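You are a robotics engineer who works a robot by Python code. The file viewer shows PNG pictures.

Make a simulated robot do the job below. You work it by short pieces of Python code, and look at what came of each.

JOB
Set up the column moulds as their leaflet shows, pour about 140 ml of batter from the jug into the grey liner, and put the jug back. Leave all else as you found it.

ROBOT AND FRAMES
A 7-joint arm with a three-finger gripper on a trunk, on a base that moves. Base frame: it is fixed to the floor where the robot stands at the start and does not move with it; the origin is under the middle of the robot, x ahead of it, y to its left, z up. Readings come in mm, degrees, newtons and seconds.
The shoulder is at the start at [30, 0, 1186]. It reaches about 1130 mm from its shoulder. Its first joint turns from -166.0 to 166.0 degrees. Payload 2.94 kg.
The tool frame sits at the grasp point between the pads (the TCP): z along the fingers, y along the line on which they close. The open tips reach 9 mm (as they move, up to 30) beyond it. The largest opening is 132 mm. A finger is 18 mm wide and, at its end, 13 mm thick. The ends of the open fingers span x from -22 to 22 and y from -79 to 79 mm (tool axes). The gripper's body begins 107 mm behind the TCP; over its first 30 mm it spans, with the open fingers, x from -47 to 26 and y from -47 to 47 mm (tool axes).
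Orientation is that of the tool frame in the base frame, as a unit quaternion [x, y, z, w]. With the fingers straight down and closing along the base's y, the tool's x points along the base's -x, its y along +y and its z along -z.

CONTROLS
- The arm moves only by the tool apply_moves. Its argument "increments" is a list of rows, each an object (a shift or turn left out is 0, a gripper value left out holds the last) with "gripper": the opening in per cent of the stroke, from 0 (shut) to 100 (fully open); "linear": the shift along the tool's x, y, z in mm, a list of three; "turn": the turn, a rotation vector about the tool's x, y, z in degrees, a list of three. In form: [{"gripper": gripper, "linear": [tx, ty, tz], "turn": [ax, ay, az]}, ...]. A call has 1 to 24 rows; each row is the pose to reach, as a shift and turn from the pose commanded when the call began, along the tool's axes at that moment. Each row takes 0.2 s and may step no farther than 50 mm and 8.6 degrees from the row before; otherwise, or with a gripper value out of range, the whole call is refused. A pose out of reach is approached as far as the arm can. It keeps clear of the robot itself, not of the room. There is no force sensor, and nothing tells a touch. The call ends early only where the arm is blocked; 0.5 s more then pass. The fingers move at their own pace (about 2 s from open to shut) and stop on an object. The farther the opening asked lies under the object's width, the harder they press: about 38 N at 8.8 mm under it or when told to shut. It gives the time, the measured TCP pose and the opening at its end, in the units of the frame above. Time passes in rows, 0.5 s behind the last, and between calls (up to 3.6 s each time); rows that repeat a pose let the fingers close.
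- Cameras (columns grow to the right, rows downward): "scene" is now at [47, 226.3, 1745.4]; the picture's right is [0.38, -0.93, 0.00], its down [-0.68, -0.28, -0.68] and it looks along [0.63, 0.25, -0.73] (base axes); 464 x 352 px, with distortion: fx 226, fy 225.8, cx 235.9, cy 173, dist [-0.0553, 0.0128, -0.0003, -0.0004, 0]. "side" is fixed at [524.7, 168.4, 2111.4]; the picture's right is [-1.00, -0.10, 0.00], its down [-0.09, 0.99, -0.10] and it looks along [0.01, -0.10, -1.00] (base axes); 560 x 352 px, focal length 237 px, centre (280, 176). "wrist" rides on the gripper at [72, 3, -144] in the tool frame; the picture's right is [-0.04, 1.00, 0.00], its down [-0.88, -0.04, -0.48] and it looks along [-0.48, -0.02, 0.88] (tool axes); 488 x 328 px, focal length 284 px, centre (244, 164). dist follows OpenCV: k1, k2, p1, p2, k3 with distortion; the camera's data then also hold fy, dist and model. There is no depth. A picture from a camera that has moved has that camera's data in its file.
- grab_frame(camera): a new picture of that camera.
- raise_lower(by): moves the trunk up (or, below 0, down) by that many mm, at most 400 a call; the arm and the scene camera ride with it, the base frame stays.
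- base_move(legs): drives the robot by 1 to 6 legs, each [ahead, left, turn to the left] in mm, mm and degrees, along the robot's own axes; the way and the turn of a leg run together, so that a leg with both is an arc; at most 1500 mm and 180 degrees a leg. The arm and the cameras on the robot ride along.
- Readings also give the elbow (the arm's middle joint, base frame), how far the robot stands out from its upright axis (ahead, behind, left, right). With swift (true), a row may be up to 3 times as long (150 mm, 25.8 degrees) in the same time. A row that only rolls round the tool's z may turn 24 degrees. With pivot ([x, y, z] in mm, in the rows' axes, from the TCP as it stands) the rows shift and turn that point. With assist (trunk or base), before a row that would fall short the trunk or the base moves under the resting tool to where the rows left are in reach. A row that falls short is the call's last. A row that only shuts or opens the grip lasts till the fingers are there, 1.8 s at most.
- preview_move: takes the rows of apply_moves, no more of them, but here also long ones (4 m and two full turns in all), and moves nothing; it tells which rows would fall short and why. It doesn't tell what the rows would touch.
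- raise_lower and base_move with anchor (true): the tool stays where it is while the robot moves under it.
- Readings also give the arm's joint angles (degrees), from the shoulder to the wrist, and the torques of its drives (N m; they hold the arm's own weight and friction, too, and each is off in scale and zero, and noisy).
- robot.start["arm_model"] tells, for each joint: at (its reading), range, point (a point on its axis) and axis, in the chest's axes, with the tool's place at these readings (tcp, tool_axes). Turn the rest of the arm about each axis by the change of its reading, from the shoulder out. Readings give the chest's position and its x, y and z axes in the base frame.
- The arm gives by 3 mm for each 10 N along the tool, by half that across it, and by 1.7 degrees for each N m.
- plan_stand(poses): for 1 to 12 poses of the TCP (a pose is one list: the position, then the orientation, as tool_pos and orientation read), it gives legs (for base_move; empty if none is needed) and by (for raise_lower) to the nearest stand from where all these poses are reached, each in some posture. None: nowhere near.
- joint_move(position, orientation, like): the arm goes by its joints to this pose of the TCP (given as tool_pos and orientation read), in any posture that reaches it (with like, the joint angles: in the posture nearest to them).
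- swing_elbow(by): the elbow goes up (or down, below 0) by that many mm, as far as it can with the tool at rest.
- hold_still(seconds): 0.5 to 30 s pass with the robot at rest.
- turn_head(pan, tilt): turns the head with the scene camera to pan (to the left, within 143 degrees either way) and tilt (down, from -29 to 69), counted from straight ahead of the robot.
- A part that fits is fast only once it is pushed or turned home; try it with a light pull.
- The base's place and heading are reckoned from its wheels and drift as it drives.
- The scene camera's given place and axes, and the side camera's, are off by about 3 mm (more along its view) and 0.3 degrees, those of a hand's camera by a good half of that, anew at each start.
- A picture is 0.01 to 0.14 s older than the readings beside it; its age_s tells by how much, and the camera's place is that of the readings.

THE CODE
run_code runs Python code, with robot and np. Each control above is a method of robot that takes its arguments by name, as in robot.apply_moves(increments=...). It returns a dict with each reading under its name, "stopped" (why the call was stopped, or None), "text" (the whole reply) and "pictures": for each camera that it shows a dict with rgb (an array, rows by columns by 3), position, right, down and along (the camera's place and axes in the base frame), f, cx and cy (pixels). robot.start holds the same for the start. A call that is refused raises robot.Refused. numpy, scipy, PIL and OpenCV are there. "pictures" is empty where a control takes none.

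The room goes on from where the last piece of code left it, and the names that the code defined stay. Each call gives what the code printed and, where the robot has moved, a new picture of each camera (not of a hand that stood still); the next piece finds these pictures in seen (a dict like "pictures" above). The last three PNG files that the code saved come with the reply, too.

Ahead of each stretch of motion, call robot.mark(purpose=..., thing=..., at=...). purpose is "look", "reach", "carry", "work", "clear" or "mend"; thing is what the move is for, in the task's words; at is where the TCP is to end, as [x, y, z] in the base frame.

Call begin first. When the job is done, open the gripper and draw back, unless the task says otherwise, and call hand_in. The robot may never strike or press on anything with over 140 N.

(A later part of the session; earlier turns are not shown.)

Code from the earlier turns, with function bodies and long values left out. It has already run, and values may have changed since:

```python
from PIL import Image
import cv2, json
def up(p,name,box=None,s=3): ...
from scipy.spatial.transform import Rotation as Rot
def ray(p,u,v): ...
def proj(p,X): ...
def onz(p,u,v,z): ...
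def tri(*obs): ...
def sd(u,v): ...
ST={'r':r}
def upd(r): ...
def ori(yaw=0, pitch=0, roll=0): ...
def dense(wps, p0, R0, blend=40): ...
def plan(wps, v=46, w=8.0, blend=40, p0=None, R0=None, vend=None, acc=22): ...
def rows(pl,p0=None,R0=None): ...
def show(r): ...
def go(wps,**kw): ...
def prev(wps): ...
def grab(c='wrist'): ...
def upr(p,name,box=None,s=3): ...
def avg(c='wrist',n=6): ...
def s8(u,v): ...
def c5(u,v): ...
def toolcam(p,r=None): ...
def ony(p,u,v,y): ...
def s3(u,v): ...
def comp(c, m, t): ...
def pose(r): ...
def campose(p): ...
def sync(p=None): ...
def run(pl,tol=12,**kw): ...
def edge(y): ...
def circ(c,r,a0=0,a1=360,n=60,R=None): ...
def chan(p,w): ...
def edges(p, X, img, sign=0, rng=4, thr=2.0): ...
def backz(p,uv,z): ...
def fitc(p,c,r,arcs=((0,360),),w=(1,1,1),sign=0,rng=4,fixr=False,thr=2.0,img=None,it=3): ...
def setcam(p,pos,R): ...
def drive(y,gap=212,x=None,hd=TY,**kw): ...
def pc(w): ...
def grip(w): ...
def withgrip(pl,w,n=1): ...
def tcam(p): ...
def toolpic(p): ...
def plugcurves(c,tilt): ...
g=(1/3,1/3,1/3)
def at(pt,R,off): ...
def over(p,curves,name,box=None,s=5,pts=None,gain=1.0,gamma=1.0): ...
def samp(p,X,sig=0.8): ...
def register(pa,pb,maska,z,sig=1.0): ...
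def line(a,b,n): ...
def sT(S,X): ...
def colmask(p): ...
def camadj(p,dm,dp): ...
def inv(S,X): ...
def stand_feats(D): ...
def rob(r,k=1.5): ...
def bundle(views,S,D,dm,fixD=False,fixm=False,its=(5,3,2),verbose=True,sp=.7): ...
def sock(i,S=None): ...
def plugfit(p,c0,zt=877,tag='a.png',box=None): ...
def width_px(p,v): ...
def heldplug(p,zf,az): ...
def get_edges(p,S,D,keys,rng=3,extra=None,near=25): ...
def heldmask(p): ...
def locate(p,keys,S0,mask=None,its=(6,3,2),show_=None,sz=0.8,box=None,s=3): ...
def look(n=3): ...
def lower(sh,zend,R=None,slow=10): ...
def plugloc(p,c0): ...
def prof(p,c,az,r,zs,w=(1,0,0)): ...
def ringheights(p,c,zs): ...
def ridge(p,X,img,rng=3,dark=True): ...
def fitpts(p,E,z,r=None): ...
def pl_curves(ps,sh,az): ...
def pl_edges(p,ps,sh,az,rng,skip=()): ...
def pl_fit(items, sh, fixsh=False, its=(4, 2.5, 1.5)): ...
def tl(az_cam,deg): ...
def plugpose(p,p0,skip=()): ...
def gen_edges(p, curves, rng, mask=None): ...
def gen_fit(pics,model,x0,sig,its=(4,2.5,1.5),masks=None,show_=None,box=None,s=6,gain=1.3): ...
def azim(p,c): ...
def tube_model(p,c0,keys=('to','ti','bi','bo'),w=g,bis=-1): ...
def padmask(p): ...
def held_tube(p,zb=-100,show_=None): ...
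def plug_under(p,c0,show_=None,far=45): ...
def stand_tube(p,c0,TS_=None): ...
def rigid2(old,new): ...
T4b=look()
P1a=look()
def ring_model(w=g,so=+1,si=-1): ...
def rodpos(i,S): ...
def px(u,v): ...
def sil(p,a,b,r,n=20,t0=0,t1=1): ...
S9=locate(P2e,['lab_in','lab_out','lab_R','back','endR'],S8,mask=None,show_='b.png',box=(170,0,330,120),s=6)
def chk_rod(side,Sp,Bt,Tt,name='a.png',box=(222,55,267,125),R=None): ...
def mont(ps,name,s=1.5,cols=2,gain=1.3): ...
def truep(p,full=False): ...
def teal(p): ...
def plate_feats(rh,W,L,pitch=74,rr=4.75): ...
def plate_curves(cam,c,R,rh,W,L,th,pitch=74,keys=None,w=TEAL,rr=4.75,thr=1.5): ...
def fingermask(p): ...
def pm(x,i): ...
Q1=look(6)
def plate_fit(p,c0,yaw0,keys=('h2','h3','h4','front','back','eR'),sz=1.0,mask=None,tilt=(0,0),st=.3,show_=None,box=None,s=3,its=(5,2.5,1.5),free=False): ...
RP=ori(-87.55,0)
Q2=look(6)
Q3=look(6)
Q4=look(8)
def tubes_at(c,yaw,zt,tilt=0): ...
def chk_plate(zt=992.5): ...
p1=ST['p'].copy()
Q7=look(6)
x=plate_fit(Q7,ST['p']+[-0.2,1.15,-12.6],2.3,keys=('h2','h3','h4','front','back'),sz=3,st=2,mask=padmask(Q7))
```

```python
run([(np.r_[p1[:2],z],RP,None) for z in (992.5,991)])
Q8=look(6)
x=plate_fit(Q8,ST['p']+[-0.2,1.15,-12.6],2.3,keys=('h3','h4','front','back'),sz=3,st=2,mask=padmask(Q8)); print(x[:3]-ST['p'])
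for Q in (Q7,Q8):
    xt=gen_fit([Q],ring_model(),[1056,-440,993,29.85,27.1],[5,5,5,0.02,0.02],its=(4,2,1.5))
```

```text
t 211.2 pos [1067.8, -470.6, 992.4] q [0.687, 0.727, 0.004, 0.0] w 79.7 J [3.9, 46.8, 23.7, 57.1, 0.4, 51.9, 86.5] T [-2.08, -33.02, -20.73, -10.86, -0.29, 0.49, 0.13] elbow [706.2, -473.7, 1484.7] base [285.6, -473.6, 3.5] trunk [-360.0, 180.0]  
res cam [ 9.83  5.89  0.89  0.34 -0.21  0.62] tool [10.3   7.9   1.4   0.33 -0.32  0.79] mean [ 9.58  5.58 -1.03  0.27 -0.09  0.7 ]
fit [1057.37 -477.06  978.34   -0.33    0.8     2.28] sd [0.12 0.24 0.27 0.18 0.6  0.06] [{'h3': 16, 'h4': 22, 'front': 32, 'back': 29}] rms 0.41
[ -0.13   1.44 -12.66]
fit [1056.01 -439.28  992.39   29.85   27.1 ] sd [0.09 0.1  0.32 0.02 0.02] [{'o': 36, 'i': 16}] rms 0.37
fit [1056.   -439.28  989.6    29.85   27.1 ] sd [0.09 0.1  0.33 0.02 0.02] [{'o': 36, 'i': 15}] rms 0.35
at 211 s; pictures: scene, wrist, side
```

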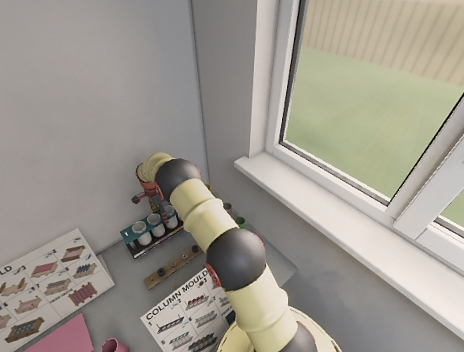

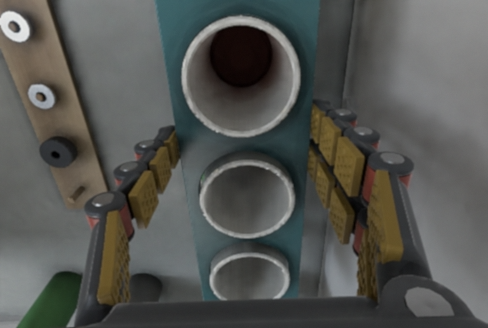

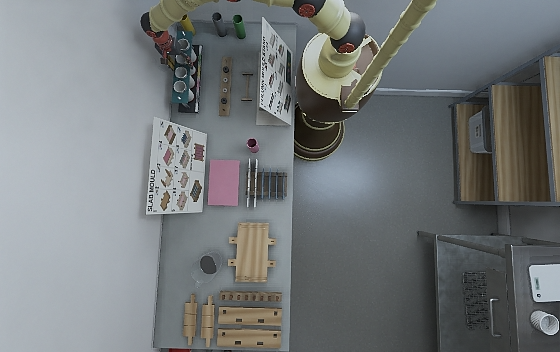

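```python
def crops(lst,name,s=10,gain=1.3):
    ims=[Image.fromarray(np.clip(p['rgb']*gain,0,255).astype(np.uint8)).crop(b).resize(((b[2]-b[0])*s,(b[3]-b[1])*s),Image.BICUBIC) for p,b in lst]
    W=max(i.width for i in ims); H=max(i.height for i in ims); c=min(3,len(ims)); M=Image.new('RGB',(W*c,H*((len(ims)+c-1)//c)))
    for k,i in enumerate(ims): M.paste(i,((k%c)*W,(k//c)*H))
    M.save(name)
crops([(Q2,(428,50,488,115)),(Q2,(402,145,462,210)),(Q2,(392,210,452,275)),(Q8,(0,0,60,65)),(Q8,(12,65,72,130)),(Q8,(30,120,90,185))],'a.png',s=8,gain=1.5)
```

```text
at 211 s; pictures: a.png
```

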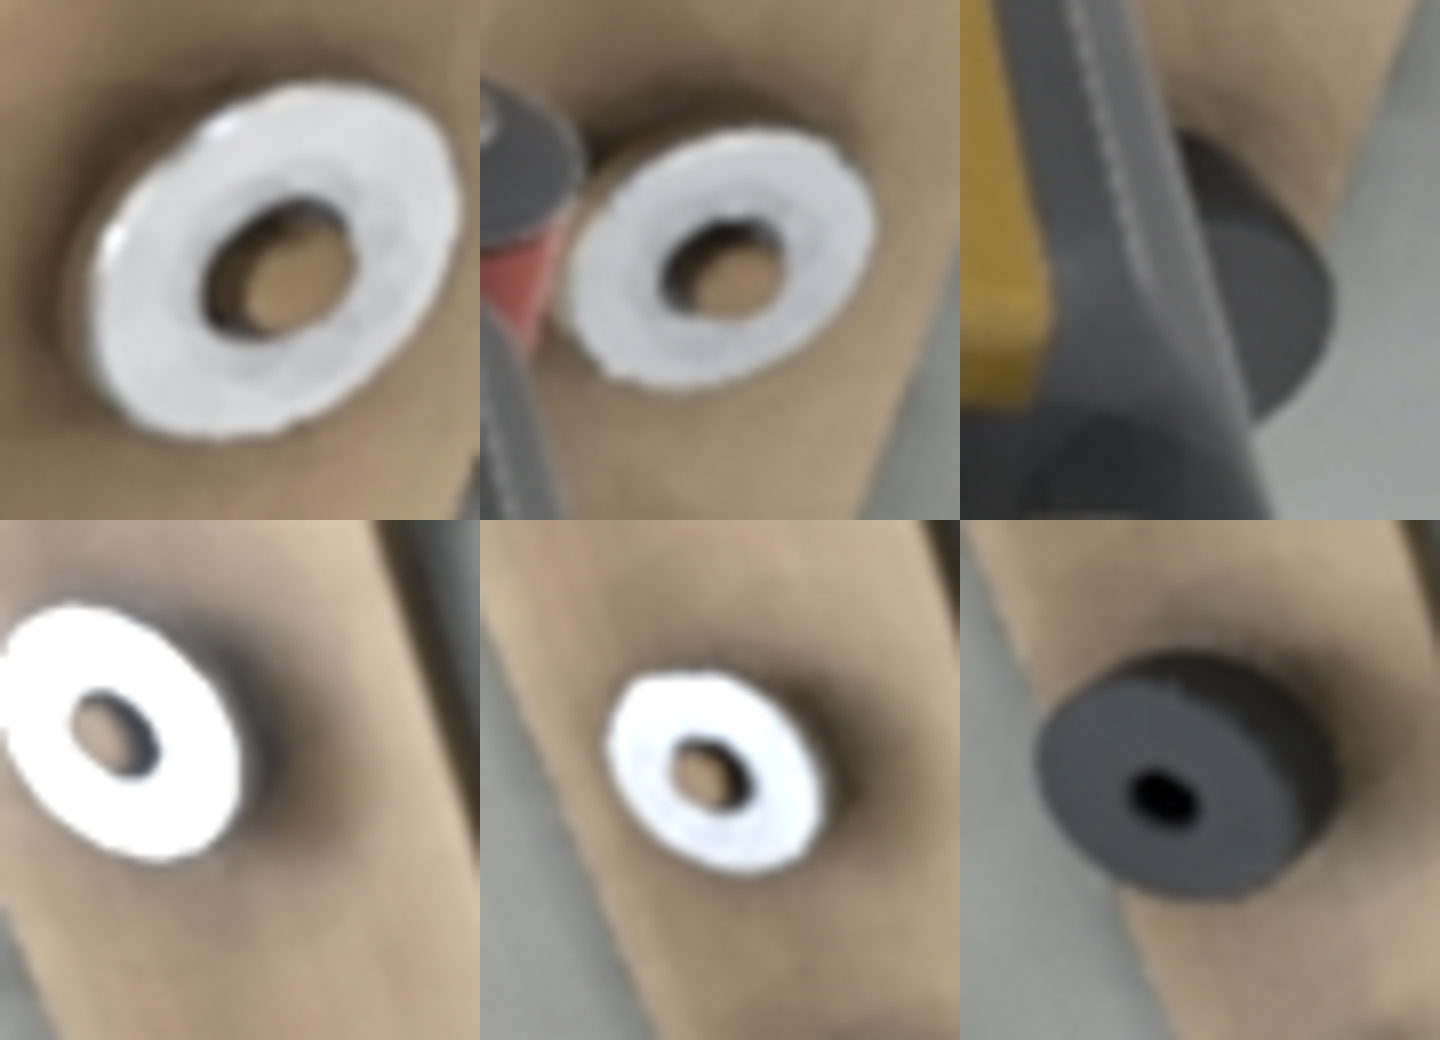

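```python
BL=(0,0,1.0)
def multi_ring(pics,c0,ro,ri,w=BL,so=+1,si=-1,name=None,inner=True):
    def m(x,i):
        off=np.zeros(3) if i==0 else x[5+3*(i-1):5+3*i]
        d={'o':(circ(x[:3]+off,x[3],0,350,36),w,so,3)}
        if inner: d['i']=(circ(x[:3]+off,x[4],0,345,24),w,si,3)
        return d
    uv=proj(pics[-1],np.array([c0]))[0].astype(int)
    return gen_fit(pics,m,[*c0,ro,ri]+[0]*(3*len(pics)-3),[5,5,10,2,2]+[.8]*(3*len(pics)-3),its=(5,3,1.5),show_=name,box=(uv[0]-30,uv[1]-30,uv[0]+30,uv[1]+30),s=10)
TP=[truep(p) for p in (P1a,Q1,Q2,Q3,Q4,Q8,T4b)]
w1=multi_ring(TP,[873,-414,870],12,4.5,name='a.png')
w2=multi_ring([TP[i] for i in (0,2,4,5,6)],[875,-476,870],12,4.5,name='b.png')
```

```text
fit [ 871.39 -414.05  867.63   11.88    4.57    0.35   -0.02    0.07    0.69   -0.19    0.28    1.61   -0.27    0.62   -1.04   -1.34    0.89   -0.25
   -0.95    0.27    0.25   -0.38    0.01] sd [0.17 0.29 0.49 0.05 0.06 0.44 0.28 0.66 0.5  0.28 0.59 0.31 0.29 0.74 0.52 0.3  0.67 0.54 0.3  0.66 0.43 0.33 0.7 ] [{'o': 36, 'i': 24}, {'o': 36, 'i': 24}, {'o': 36, 'i': 21}, {'o': 36, 'i': 24}, {'o': 36, 'i': 24}, {'o': 29, 'i': 24}, {'o': 36, 'i': 24}] rms 0.31
fit [ 874.39 -474.22  867.4    11.92    4.52    0.86    0.22    0.46   -1.05   -1.26    1.01   -0.22   -0.83    0.39    0.29   -0.4     0.14] sd [0.18 0.43 0.54 0.07 0.08 0.53 0.41 0.57 0.53 0.39 0.67 0.56 0.39 0.65 0.44 0.42 0.67] [{'o': 36, 'i': 24}, {'o': 36, 'i': 20}, {'o': 36, 'i': 24}, {'o': 36, 'i': 24}, {'o': 36, 'i': 24}] rms 0.29
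at 211 s; pictures: a.png, b.png
```

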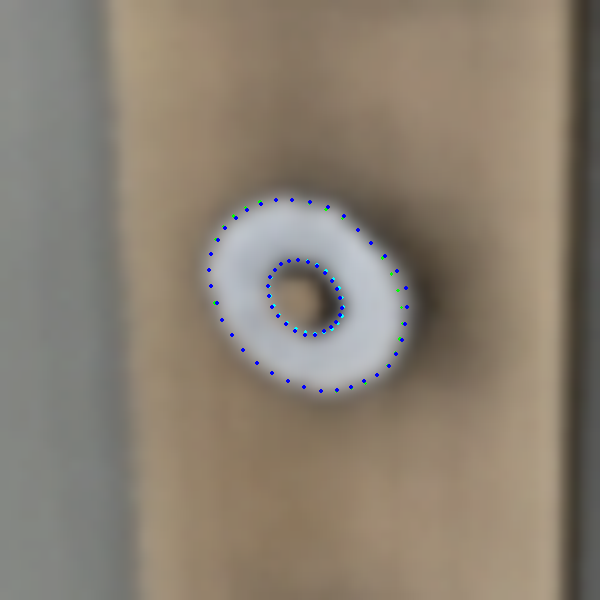

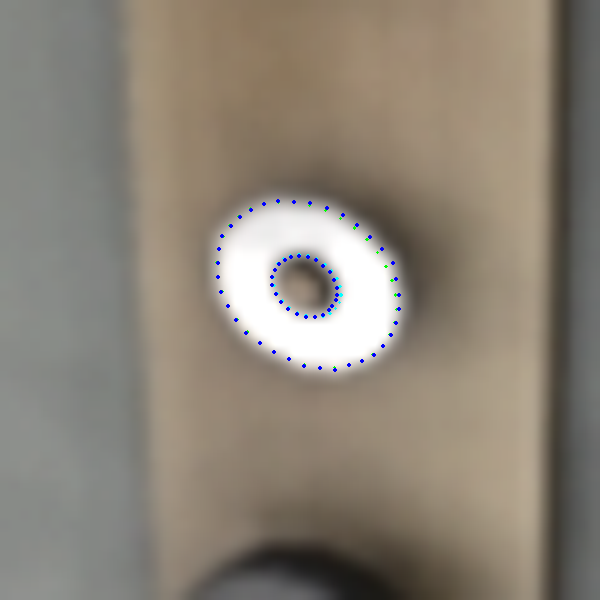

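```python
p1=ST['p'].copy()
robot.mark(purpose='clear',thing='teal plate',at=[float(v) for v in p1+[0,0,50]])
run([(p1+[0,0,2],RP,pc(94))]*2+plan([(p1+[0,0,44],RP,pc(94))],vend=40,p0=p1+[0,0,2]))
hv=np.array([862.0,-419.4,915.])
robot.mark(purpose='reach',thing='left washer',at=[862.,-419.4,890.])
go([(p1+[-25,8,60],RP,pc(94)),(np.array([900,-430,1035.]),RP,pc(42)),(hv+[0,0,40],RP,pc(42)),(hv,RP,pc(42))],blend=50)
W1=look(6)
zt=867.7-W1['res'][2]
xw=gen_fit([W1],ring_model(BL),[862.6,-419.4,zt,11.9,4.55],[5,5,.7,0.05,0.1],its=(6,3,1.5),show_='a.png',box=(180,80,310,210),s=7,gain=1.0)
```

```text
t 212.5 pos [1066.8, -470.5, 1034.4] q [0.687, 0.727, 0.003, 0.001] w 94.5 J [3.8, 43.8, 22.7, 58.1, 0.4, 54.8, 86.6] T [-3.09, -38.6, -25.91, -13.97, 0.01, 0.15, -0.07] elbow [694.6, -472.2, 1506.0] base [285.6, -473.6, 3.5] trunk [-360.0, 180.0]  
t 214.6 pos [870.5, -415.4, 913.1] q [0.687, 0.726, 0.003, -0.001] w 41.5 J [-1.9, 27.4, 41.2, 84.9, 0.7, 26.0, 91.9] T [-3.68, -30.11, -20.24, -8.16, 0.14, 0.17, -0.11] elbow [643.8, -440.2, 1535.9] base [285.6, -473.6, 3.5] trunk [-360.0, 180.0]  
res cam [ 7.28  3.74 -1.84  0.28 -0.02  0.71] tool [ 8.5   4.   -1.9   0.33 -0.16  0.71] mean [ 9.44  5.62 -1.08  0.25 -0.1   0.72]
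fit [ 864.56 -418.89  869.36   11.88    4.58] sd [0.1  0.26 0.64 0.04 0.07] [{'o': 36, 'i': 24}] rms 0.22
at 215 s; pictures: scene, wrist, side, a.png
```

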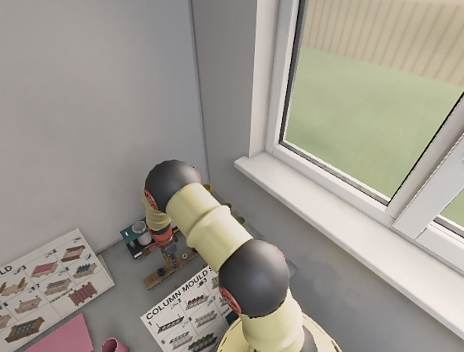

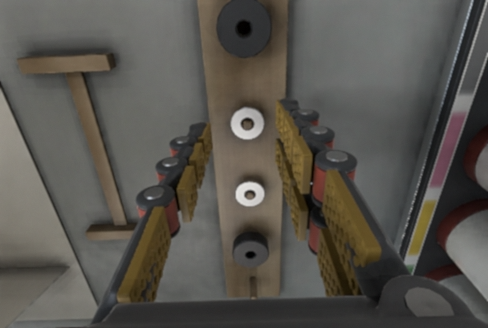

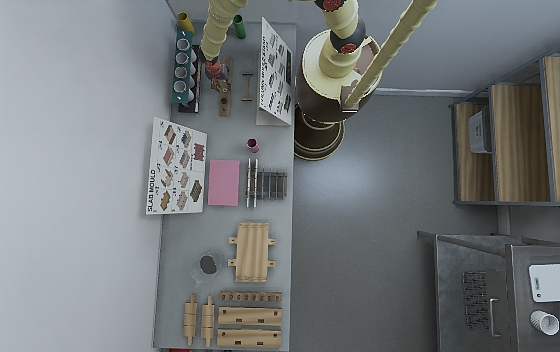

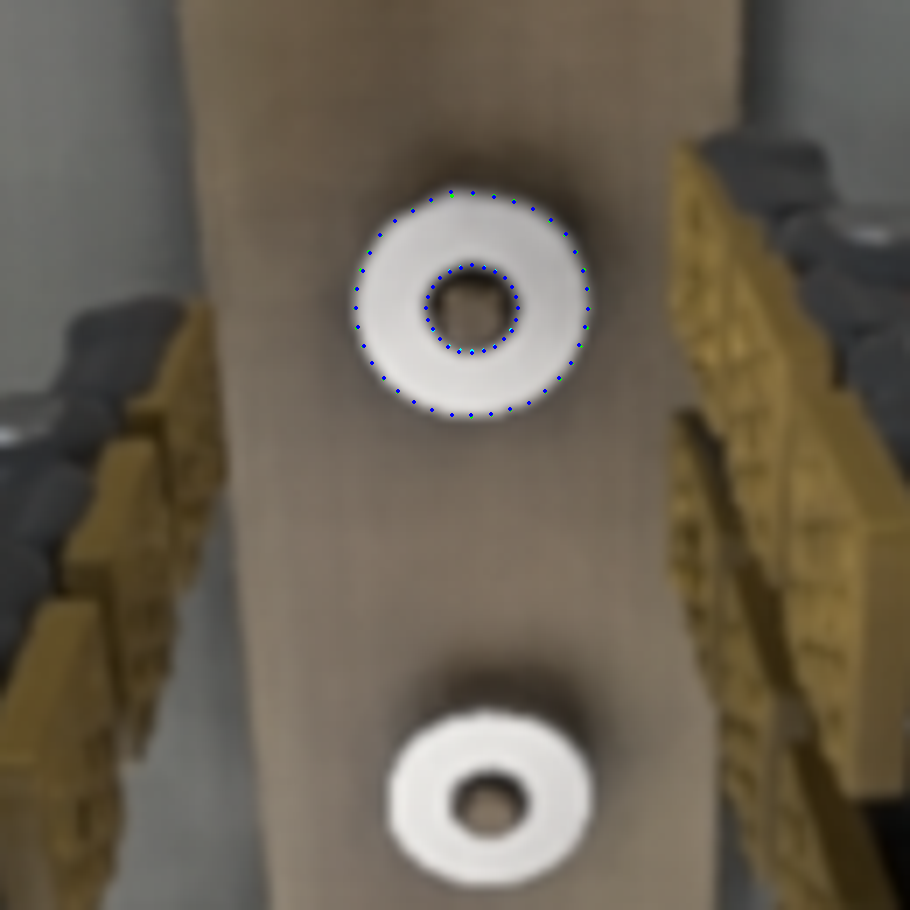

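```python
gp=at(xw[:3],RP,[0,0.6,21]); print(gp)
run([(gp+[0,0,z],RP,pc(36)) for z in (18,9,3,0)])
W2=look(6)
xw2=gen_fit([W2],ring_model(BL),[*xw[:2],867.7-W2['res'][2],11.9,4.55],[5,5,.7,0.05,0.1],its=(4,3,1.5),show_='a.png',box=(180,80,310,210),s=7,gain=1.0)
print(RP.inv().apply(xw2[:3]-ST['p']))
```

```text
[ 863.96 -418.92  890.36]
t 215.9 pos [872.7, -414.1, 890.8] q [0.687, 0.726, 0.0, -0.002] w 35.6 J [-2.1, 30.5, 41.6, 82.8, 0.5, 24.8, 92.3] T [-3.43, -31.18, -20.27, -8.16, 0.09, 0.15, 0.03] elbow [656.0, -440.5, 1516.7] base [285.6, -473.6, 3.5] trunk [-360.0, 180.0]  
res cam [ 8.16  5.82 -1.59  0.26  0.17  0.64] tool [8.74 4.82 0.44 0.16 0.17 0.71] mean [ 9.33  5.94 -0.87  0.26 -0.11  0.71]
fit [ 864.49 -420.3   868.19   11.89    4.59] sd [0.09 0.29 0.62 0.04 0.07] [{'o': 36, 'i': 24}] rms 0.14
[-1.41  0.47 22.17]
at 216 s; pictures: scene, wrist, side, a.png
```

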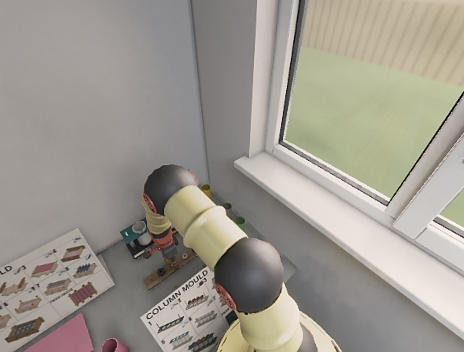

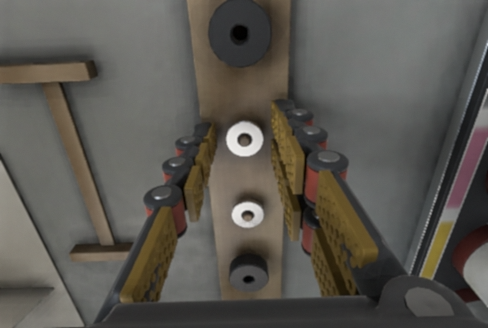

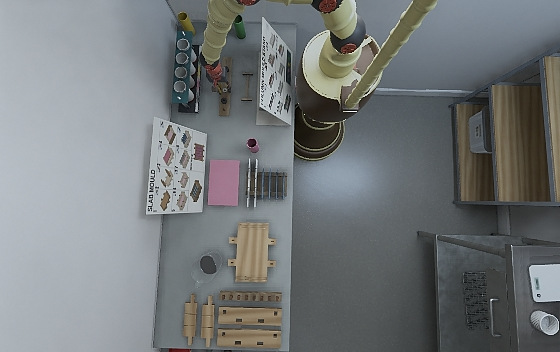

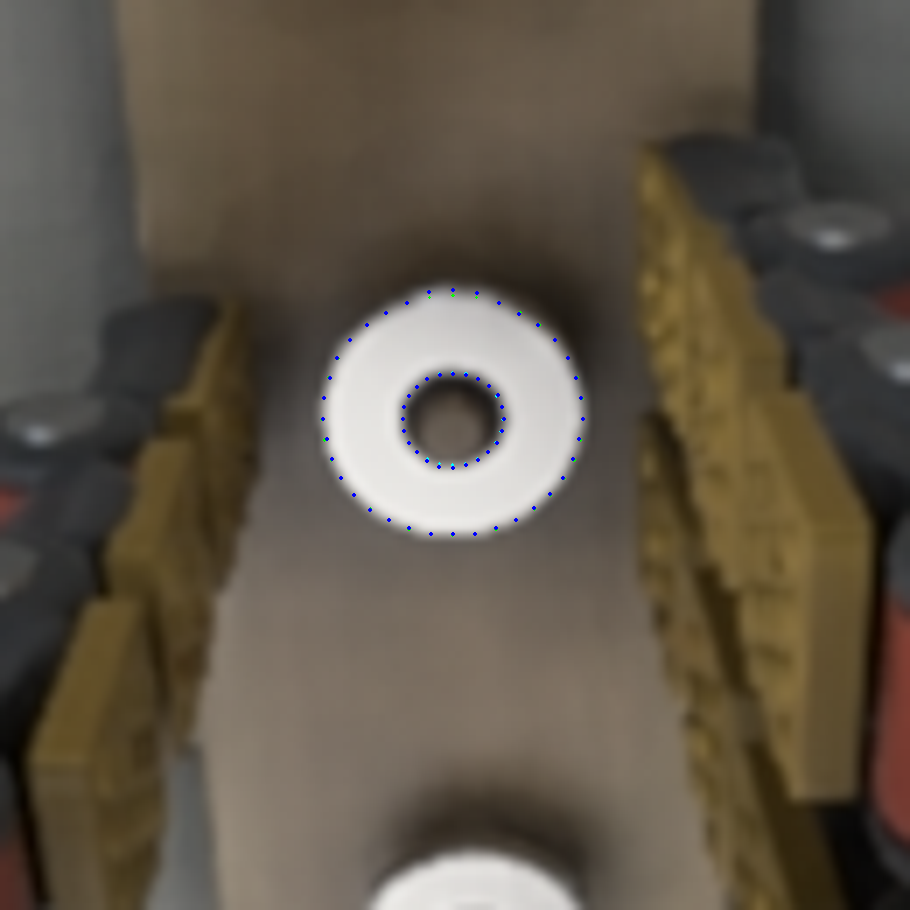

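```python
gp=ST['p']+RP.apply([-1.6,0,0.8])
run([(gp,RP,pc(30)),(gp,RP,pc(17))])
robot.mark(purpose='carry',thing='left washer',at=[1051.,-307.,1010.])
run([(gp+[0,0,z],RP,None) for z in (3,8,18,32)])
W3=look(6)
def held_ring(P,c0,ro,ri,w=BL,so=1,si=-1,name='a.png',st=5,sz=3):
    Q=tcam(P)
    def m(x,i):
        R=Rot.from_rotvec(np.radians([x[3],x[4],0]))
        return {'o':(circ(x[:3],ro,0,350,36,R),w,so,3),'i':(circ(x[:3],ri,0,345,24,R),w,si,3)}
    return gen_fit([Q],m,[*c0,0,0],[4,4,sz,st,st],its=(4,2.5,1.5),show_=name,box=(205,100,285,180),s=10,gain=1.0)
hw=held_ring(W3,[0.5,0.6,21.5],11.89,4.59)
```

```text
t 216.8 pos [871.9, -414.7, 887.5] q [0.687, 0.726, 0.0, -0.002] w 22.7 J [-2.0, 30.5, 41.7, 82.9, 0.4, 24.7, 92.3] T [-3.81, -29.95, -20.27, -7.92, 0.01, 0.49, 0.07] elbow [654.7, -438.8, 1515.5] base [285.6, -473.6, 3.5] trunk [-360.0, 180.0]  
t 218.1 pos [871.5, -416.2, 921.3] q [0.687, 0.726, 0.0, -0.002] w 22.7 J [-1.9, 27.1, 40.8, 84.9, 0.4, 27.1, 92.3] T [-3.15, -30.23, -21.41, -9.26, 0.03, 0.22, -0.01] elbow [641.6, -439.4, 1537.5] base [285.6, -473.6, 3.5] trunk [-360.0, 180.0]  
res cam [ 7.86  4.29 -0.83  0.13  0.15  0.66] tool [ 7.47  4.32 -0.26  0.16  0.17  0.71] mean [ 9.23  5.97 -0.88  0.25 -0.12  0.71]
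fit [ 0.97  0.53 21.95 -0.54  0.63] sd [1.   0.26 2.34 4.52 4.08] [{'o': 4, 'i': 8}] rms 0.23
at 218 s; pictures: scene, wrist, side, a.png
```

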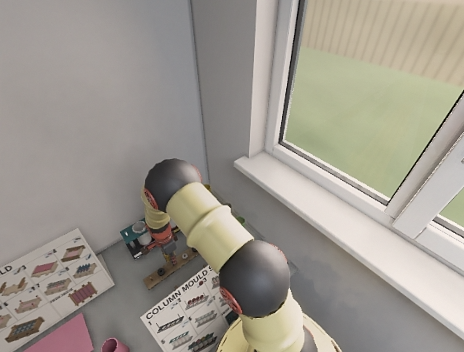

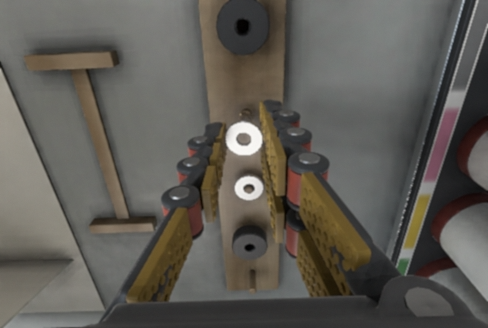

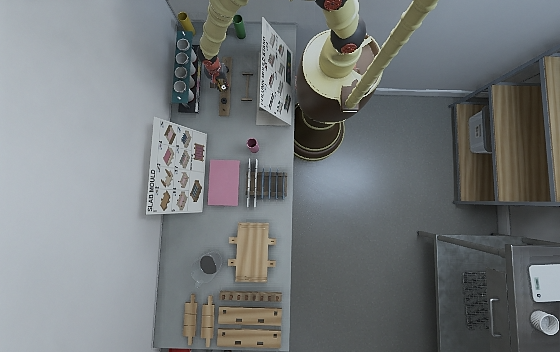

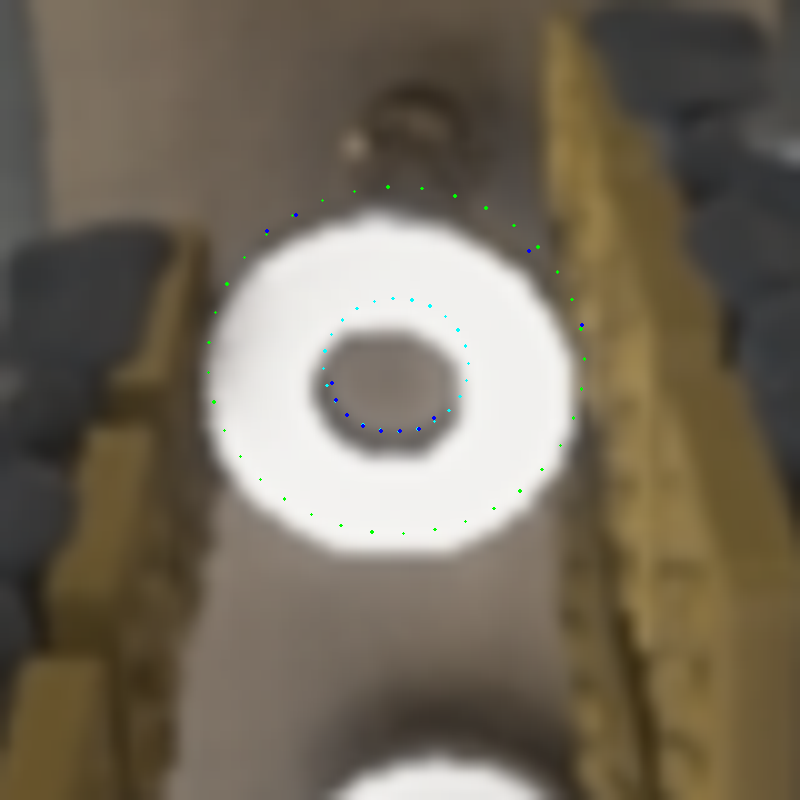

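```python
hw=held_ring(W3,[-0.5,0.3,21],11.89,4.59,so=-1,si=1)
```

```text
fit [-1.25 -0.05 22.61 -3.86  2.82] sd [0.67 0.1  1.55 1.97 1.9 ] [{'o': 36, 'i': 24}] rms 0.25
at 218 s; pictures: a.png
```

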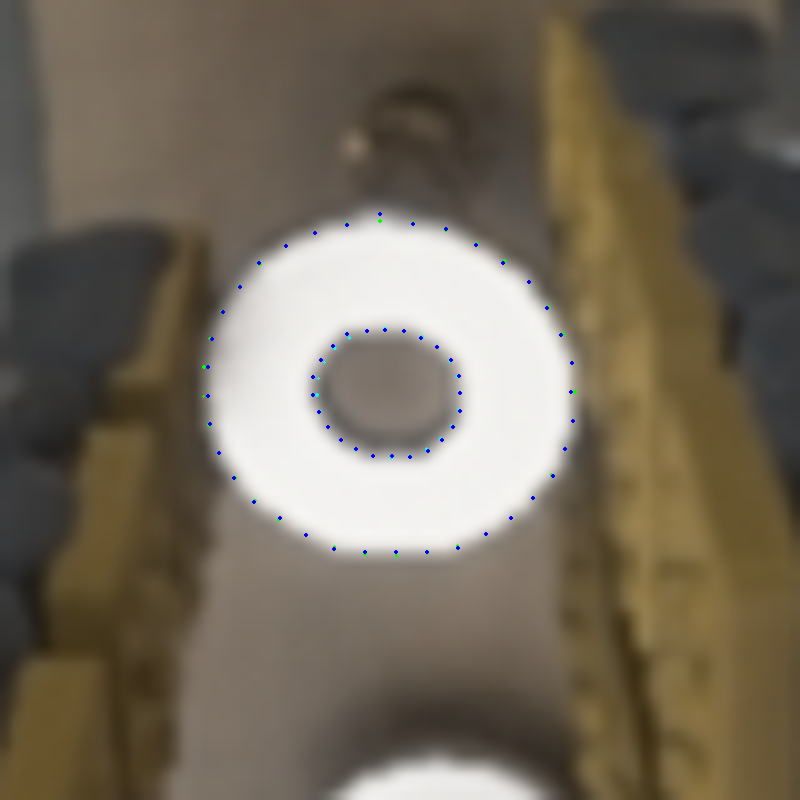

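```python
HW=np.array([-0.9,0,21.8])
RL=np.array([1050.5,-307.1])
hv=at([*RL,1001+3+12],RP,HW); print(hv)
go([(np.array([900,-395,1035.]),RP),(np.array([1035,-316,1058.]),RP),(hv,RP)],blend=40)
W4=look(8)
up(W4,'a.png',(170,0,330,200),5)
```

```text
[1050.46 -306.2  1037.8 ]
t 220.1 pos [1057.9, -298.3, 1038.6] q [0.687, 0.726, 0.0, -0.002] w 22.7 J [-9.4, 45.5, 21.5, 55.9, 0.2, 56.8, 99.9] T [-2.32, -38.09, -25.41, -14.27, 0.2, 0.11, -0.04] elbow [689.9, -386.9, 1501.3] base [285.6, -473.6, 3.5] trunk [-360.0, 180.0]  
res cam [ 6.23  8.05 -0.35  0.12  0.13  0.63] tool [7.44 7.9  0.8  0.16 0.17 0.71] mean [ 8.89  6.08 -0.75  0.24 -0.07  0.7 ]
at 220 s; pictures: scene, wrist, side, a.png
```

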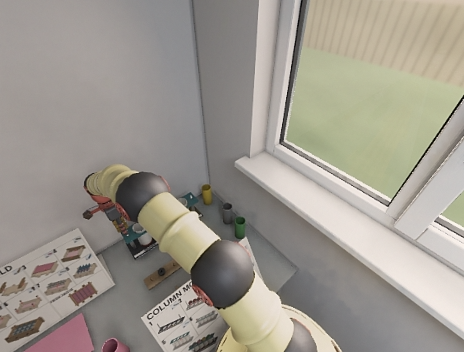

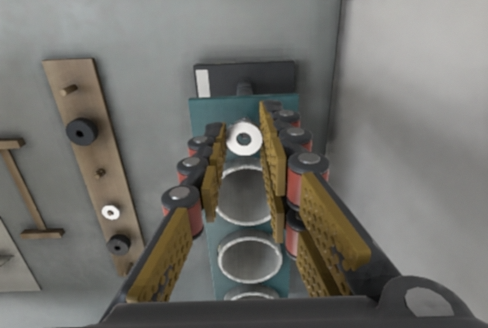

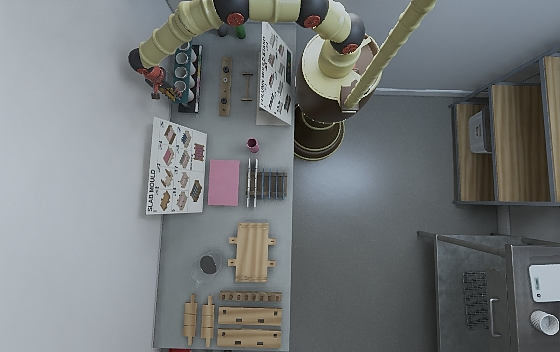

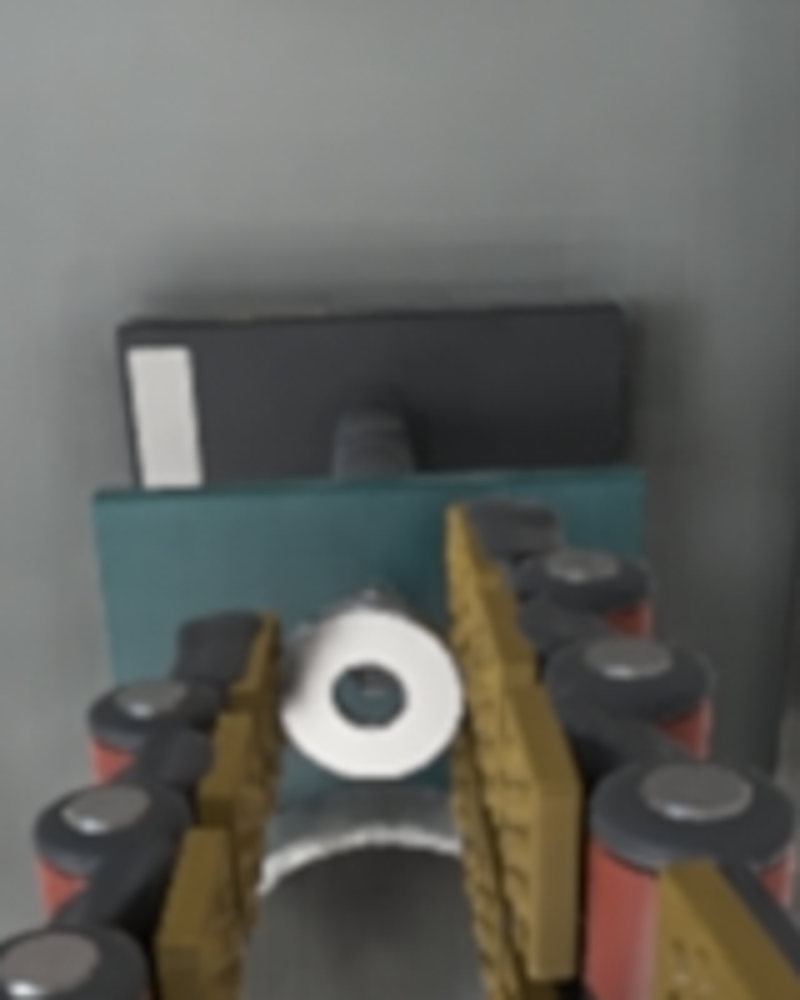

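```python
FM=fingermask
def handmask(P,extra=None):
    m=np.zeros(P['rgb'].shape[:2],np.uint8); m[292:]=1
    pm_=padmask(P); a=P['rgb'].astype(float); rd=((a[...,0]>a[...,1]*1.5)&(a[...,0]>60)).astype(np.uint8)
    for side in (0,1):
        mm=(pm_|rd).copy(); mm[:95]=0
        if side==0: mm[:,244:]=0; mm[:,:60]=0
        else: mm[:,:244]=0; mm[:,430:]=0
        n,lab,st,_=cv2.connectedComponentsWithStats(cv2.dilate(mm,np.ones((5,5))))
        k=1+st[1:,4].argmax(); mm=(lab==k).astype(np.uint8)
        ker=np.zeros((9,61),np.uint8)
        if side==0: ker[:,28:]=1
        else: ker[:,:33]=1
        m|=cv2.dilate(mm,ker)
    if extra: cv2.circle(m,extra[:2],extra[2],1,-1)
    return m
def top_fit(P,keys,tubes,c0=(1057.3,-477.0),yaw0=2.3,mask=None,name='a.png',box=(170,40,330,300),s=4,zs=1.0):
    rz=P['res'][2]
    def m(x,i):
        R=Rot.from_euler('xyz',[x[4],0,x[3]],degrees=True); c=np.array(x[:3])
        d=plate_curves(P['position'],c,R,31,79.6,379.5,4.8,keys=keys)
        for k in tubes:
            t=c+R.apply([0,74*(2.5-k),11.0]); d['t%d'%k]=(circ(t,29.7,0,355,60,R),g,+1,3); d['ti%d'%k]=(circ(t,26.8,0,355,60,R),g,-1,3)
        return d
    x=gen_fit([P],m,[*c0,980-rz,yaw0,-0.2],[5,5,zs,.3,.15],its=(4,2.5,1.5),masks=[mask],show_=name,box=box,s=s)
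    R=Rot.from_euler('xyz',[x[4],0,x[3]],degrees=True)
    rods=[x[:3]+R.apply([0,s_*170,0]) for s_ in (1,-1)]; print('rods',*rods); return x,rods
mk=handmask(W4,(244,138,22))
xt,rods=top_fit(W4,['eL','front','back'],[1,2],mask=mk)
Sx=locate(W4,['lab_in','lab_out','lab_L','endL'],S9,mask=cv2.dilate((teal(W4)>8).astype(np.uint8),np.ones((5,5)))|np.pad(np.zeros((97,488),np.uint8),((0,231),(0,0)),constant_values=1)); print(sT(Sx,np.array([0,170,0])))
hw=held_ring(W4,HW,11.89,4.59,so=-1,si=1,name=None,sz=1)
wc=ST['p']+RP.apply(hw[:3]); print('washer',wc)
r0=rods[0]
over(W4,[circ(r0,4,n=24),circ(r0+[0,0,20],4,n=24),circ(np.r_[r0[:2],868.3],8,n=24)],'b.png',(220,70,270,160),12,gain=1.5)
```

```text
fit [1057.65 -480.05  980.11    2.36   -0.09] sd [0.13 0.3  0.28 0.11 0.13] [{'front': 16, 'back': 9, 'eL': 10, 't1': 21, 'ti1': 23, 't2': 56, 'ti2': 58}] rms 0.47
rods [1050.66 -310.2   979.85] [1064.64 -649.91  980.37]
Traceback (most recent call last):
  File "code122", line 31, in <module>
    Sx=locate(W4,['lab_in','lab_out','lab_L','endL'],S9,mask=cv2.dilate((teal(W4)>8).astype(np.uint8),np.ones((5,5)))|np.pad(np.zeros((97,488),np.uint8),((0,231),(0,0)),constant_values=1)); print(sT(Sx,np.array([0,170,0])))
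  File "code39", line 25, in locate
    E=get_edges(p,x,DD,keys,rng,mask); F=stand_feats(DD); X=np.array([F[k][0][j] for k,j,_,_ in E]); U=np.array([e[2] for e in E]); N=np.array([e[3] for e in E])
  File "code39", line 12, in get_edges
    if not(4<u<484 and 4<v<324) or j[i] in(0,len(s)-1) or gr[i,j[i]]<3 or FM[int(v),int(u)]: continue
                                                                          ~~^^^^^^^^^^^^^^^
TypeError: 'function' object is not subscriptable
at 220 s; pictures: a.png
```

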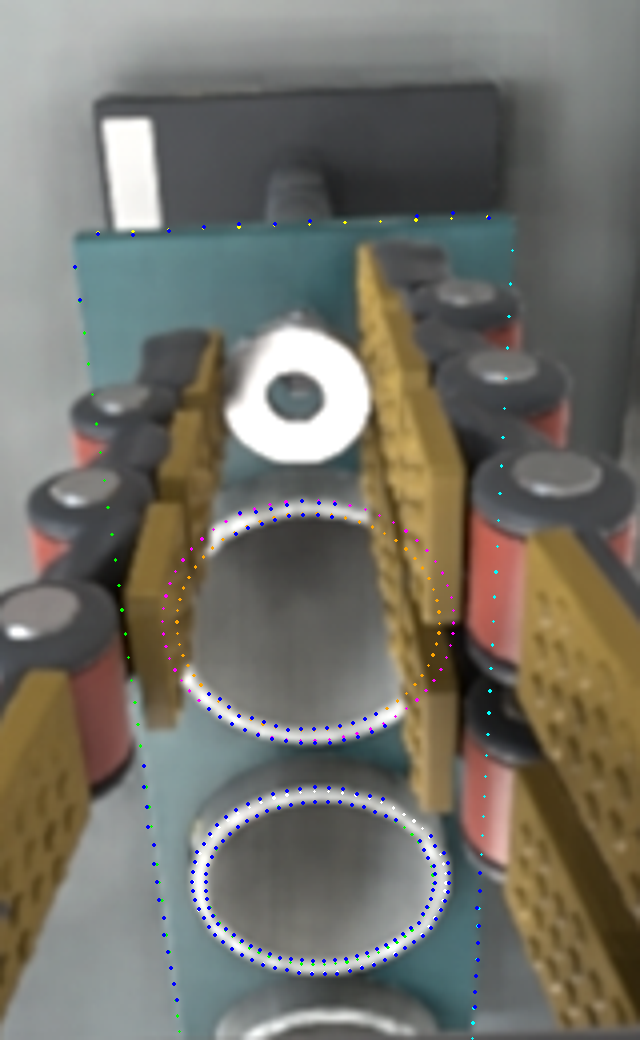

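```python
FM=np.zeros((328,488),bool); FM[290:]=True
Sx=locate(W4,['lab_in','lab_out','lab_L','endL'],S9+[0,-3,0,0,0,0],mask=cv2.dilate((teal(W4)>8).astype(np.uint8),np.ones((5,5)))|np.pad(np.zeros((97,488),np.uint8),((0,231),(0,0)),constant_values=1)); print(sT(Sx,np.array([0,170,0])))
hw=held_ring(W4,HW,11.89,4.59,so=-1,si=1,name=None,sz=1)
wc=ST['p']+RP.apply(hw[:3]); print('washer',wc)
r0=rods[0]
over(W4,[circ(r0,4,n=24),circ(r0+[0,0,20],4,n=24),circ(np.r_[r0[:2],868.3],8,n=24)],'b.png',(220,70,270,160),12,gain=1.5)
```

```text
stand [1058.96 -478.01  868.08   -0.17    0.5     2.58] {'lab_in': 6, 'lab_out': 6, 'lab_L': 8, 'endL': 20} rms 0.2
[1051.3  -308.18  867.59]
fit [-1.05 -0.06 22.02 -4.65  3.08] sd [0.4  0.1  0.9  2.07 1.52] [{'o': 34, 'i': 24}] rms 0.16
washer [1050.45 -307.25 1015.78]
at 220 s; pictures: b.png
```

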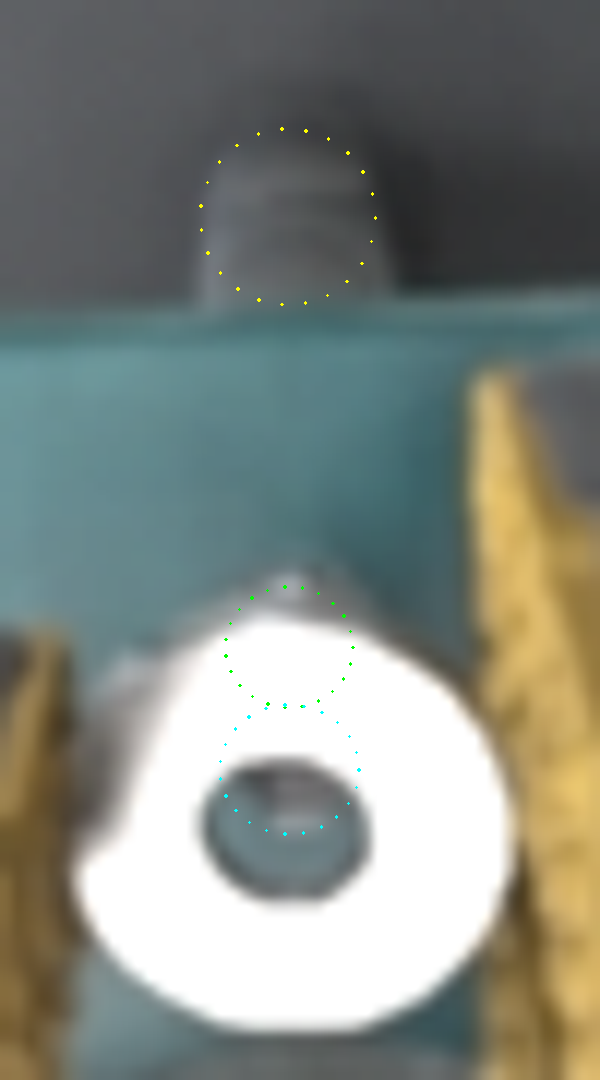

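```python
p1=ST['p']+[0.65,-1.95,0]
run([(p1+[0,0,-z],RP,None) for z in (5,9,10.5)])
def chk_held(side,held,ro,ri,w=BL,so=-1,si=1,rmask=22):
    P=look(8)
    mk=handmask(P,(244,138,rmask))
    x,rods=top_fit(P,['eL','front','back'] if side>0 else ['eR','front','back'],[1,2] if side>0 else [4],mask=mk,name=None,c0=(1057.5,-479))
    h=held_ring(P,held,ro,ri,w=w,so=so,si=si,name=None,sz=1); wc=ST['p']+ST['R'].apply(h[:3]); print('held',wc)
    r0=rods[0 if side>0 else 1]
    over(P,[circ(r0,4,n=24),circ(r0+[0,0,20],4,n=24),circ(np.r_[wc[:2],r0[2]+20],4,n=24)],'b.png',(219,105,269,165),16,gain=1.1)
    return P,r0,wc
W5,r0,wc=chk_held(1,HW,11.89,4.59)
```

```text
t 221.8 pos [1058.5, -301.6, 1026.0] q [0.687, 0.726, 0.0, -0.002] w 22.7 J [-9.2, 46.4, 21.6, 55.6, 0.2, 56.2, 99.7] T [-2.9, -38.65, -25.69, -13.23, 0.09, 0.24, -0.11] elbow [691.6, -386.2, 1497.2] base [285.6, -473.6, 3.5] trunk [-360.0, 180.0]  
res cam [ 8.38  8.42 -0.21  0.17  0.15  0.74] tool [ 7.39  6.55 -1.3   0.16  0.17  0.71] mean [ 8.57  6.12 -0.74  0.24 -0.02  0.7 ]
fit [1058.   -478.25  980.15    2.37   -0.07] sd [0.13 0.23 0.22 0.1  0.12] [{'front': 15, 'back': 8, 'eL': 12, 't1': 21, 'ti1': 24, 't2': 58, 'ti2': 60}] rms 0.5
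rods [1050.98 -308.39  979.95] [1065.02 -648.1   980.36]
fit [-0.91 -0.08 21.95 -5.6   2.15] sd [0.4  0.1  0.9  2.12 1.59] [{'o': 34, 'i': 24}] rms 0.26
held [1051.07 -309.07 1005.35]
at 222 s; pictures: scene, wrist, side, b.png
```

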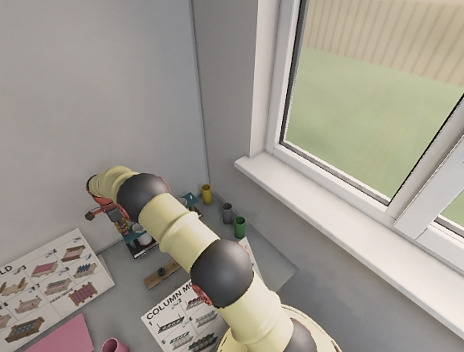

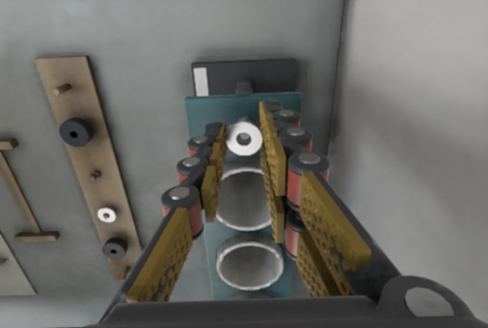

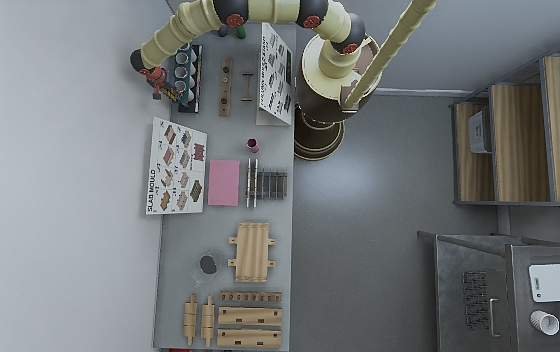

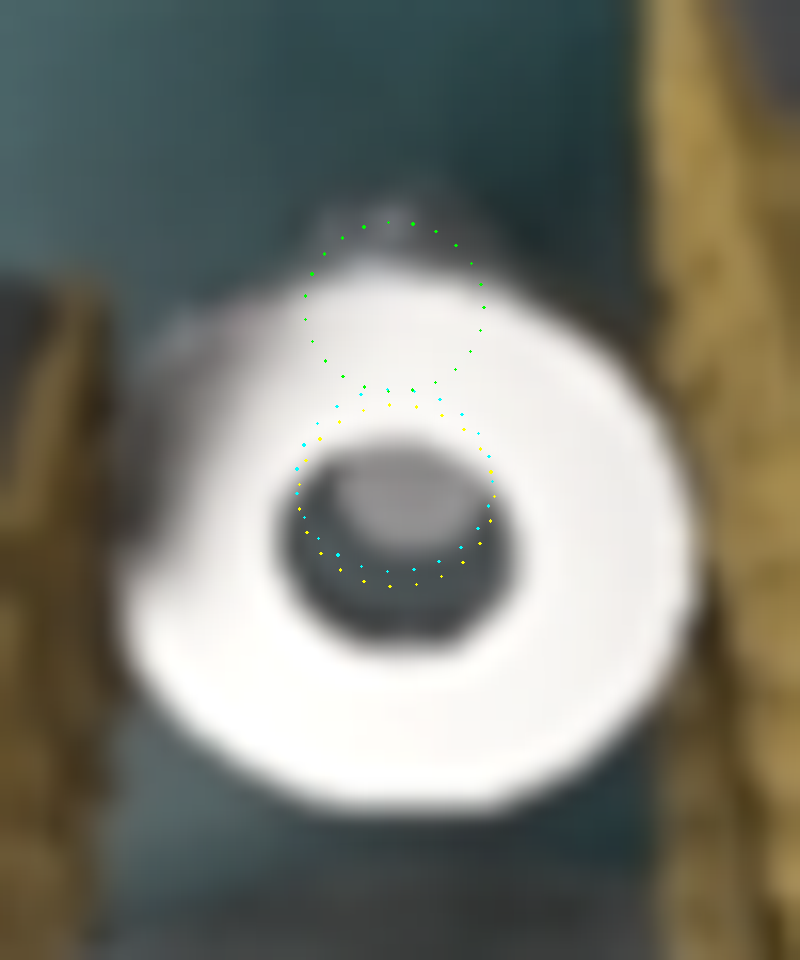

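```python
p1=ST['p']+[0.5,0.7,0]
run([(np.r_[p1[:2],z],RP,None) for z in (1026,1023.5,1020,1015,1011,1009.5)])
W6=look(4); up(W6,'a.png',(195,90,295,190),8)
```

```text
t 223.2 pos [1059.5, -299.8, 1010.1] q [0.687, 0.726, 0.001, -0.001] w 22.7 J [-9.3, 47.5, 22.1, 55.3, 0.1, 54.8, 99.9] T [-3.51, -37.17, -24.42, -12.08, 0.04, 0.41, 0.01] elbow [696.8, -387.3, 1485.1] base [285.6, -473.6, 3.5] trunk [-360.0, 180.0]  
res cam [5.78 6.73 1.78 0.1  0.14 0.65] tool [7.89 7.65 0.6  0.16 0.   0.71] mean [ 8.21  6.24 -0.38  0.22  0.01  0.69]
at 223 s; pictures: scene, wrist, side, a.png
```

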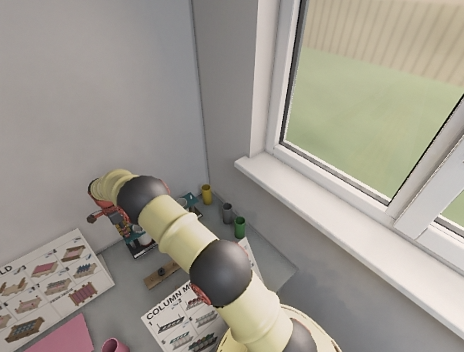

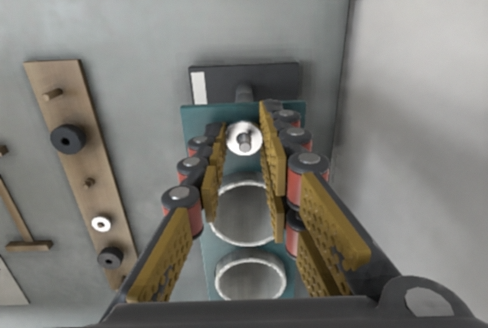

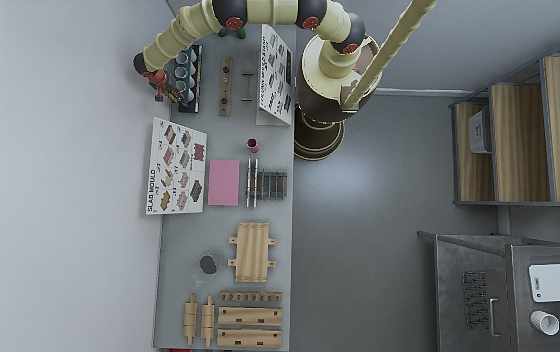

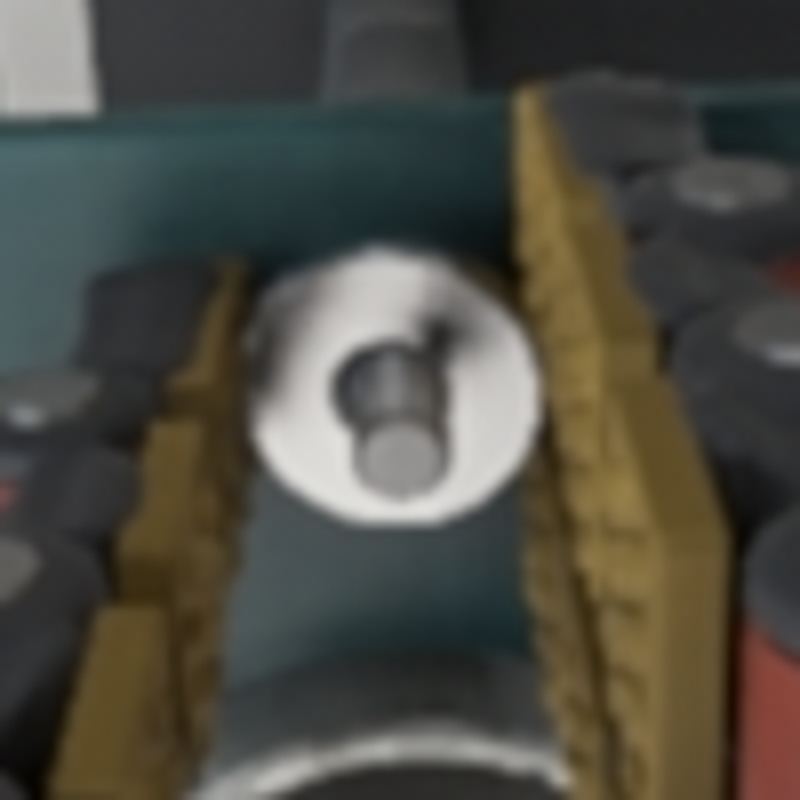

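```python
p1=ST['p'].copy()
robot.mark(purpose='clear',thing='left washer',at=[float(v) for v in p1+[0,0,35]])
run([(p1+[0,0,1.5],RP,pc(38)),(p1+[0,0,2.5],RP,pc(38)),(p1+[0,0,3],RP,pc(38)),(p1+[0,0,12],RP,pc(38)),(p1+[0,0,30],RP,pc(38))])
W7=look(4); up(W7,'b.png',(195,80,295,180),8)
hv=np.array([866.3,-479.8,905.])
robot.mark(purpose='reach',thing='right washer',at=[866.,-480.,890.])
go([(p1+[-30,-20,45],RP,pc(38)),(np.array([895,-455,1030.]),RP,pc(38)),(hv+[0,0,40],RP,pc(38)),(hv,RP,pc(38))],blend=50)
W8=look(6)
xw=gen_fit([W8],ring_model(BL),[866.5,-479.8,867.7-W8['res'][2],11.9,4.55],[5,5,.7,0.05,0.1],its=(6,3,1.5),show_='a.png',box=(180,80,310,210),s=7,gain=1.0)
```

```text
t 224.8 pos [1058.0, -300.2, 1037.6] q [0.687, 0.727, -0.001, 0.0] w 37.2 J [-9.4, 45.5, 21.4, 56.0, 0.0, 56.8, 100.0] T [-3.11, -39.54, -25.67, -12.75, 0.1, 0.24, 0.03] elbow [689.5, -389.2, 1501.7] base [285.6, -473.6, 3.5] trunk [-360.0, 180.0]  
res cam [ 5.55  8.91 -0.91  0.01  0.15  0.72] tool [ 6.39  7.25 -1.9  -0.08  0.08  0.79] mean [ 7.7   6.39 -0.32  0.17  0.06  0.7 ]
t 227.7 pos [875.6, -476.5, 902.3] q [0.687, 0.727, 0.002, -0.001] w 37.2 J [4.3, 29.0, 41.4, 83.7, 0.7, 25.7, 85.6] T [-3.06, -30.38, -20.46, -8.45, -0.06, 0.22, 0.02] elbow [650.8, -477.3, 1529.0] base [285.6, -473.6, 3.5] trunk [-360.0, 180.0]  
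res cam [ 9.22  3.42 -2.78  0.31  0.01  0.73] tool [ 9.3   3.3  -2.7   0.24 -0.08  0.79] mean [ 7.6   5.95 -0.81  0.17  0.09  0.71]
fit [ 866.57 -478.29  870.29   11.89    4.58] sd [0.09 0.27 0.63 0.04 0.07] [{'o': 36, 'i': 24}] rms 0.17
at 228 s; pictures: scene, wrist, side, b.png, a.png
```

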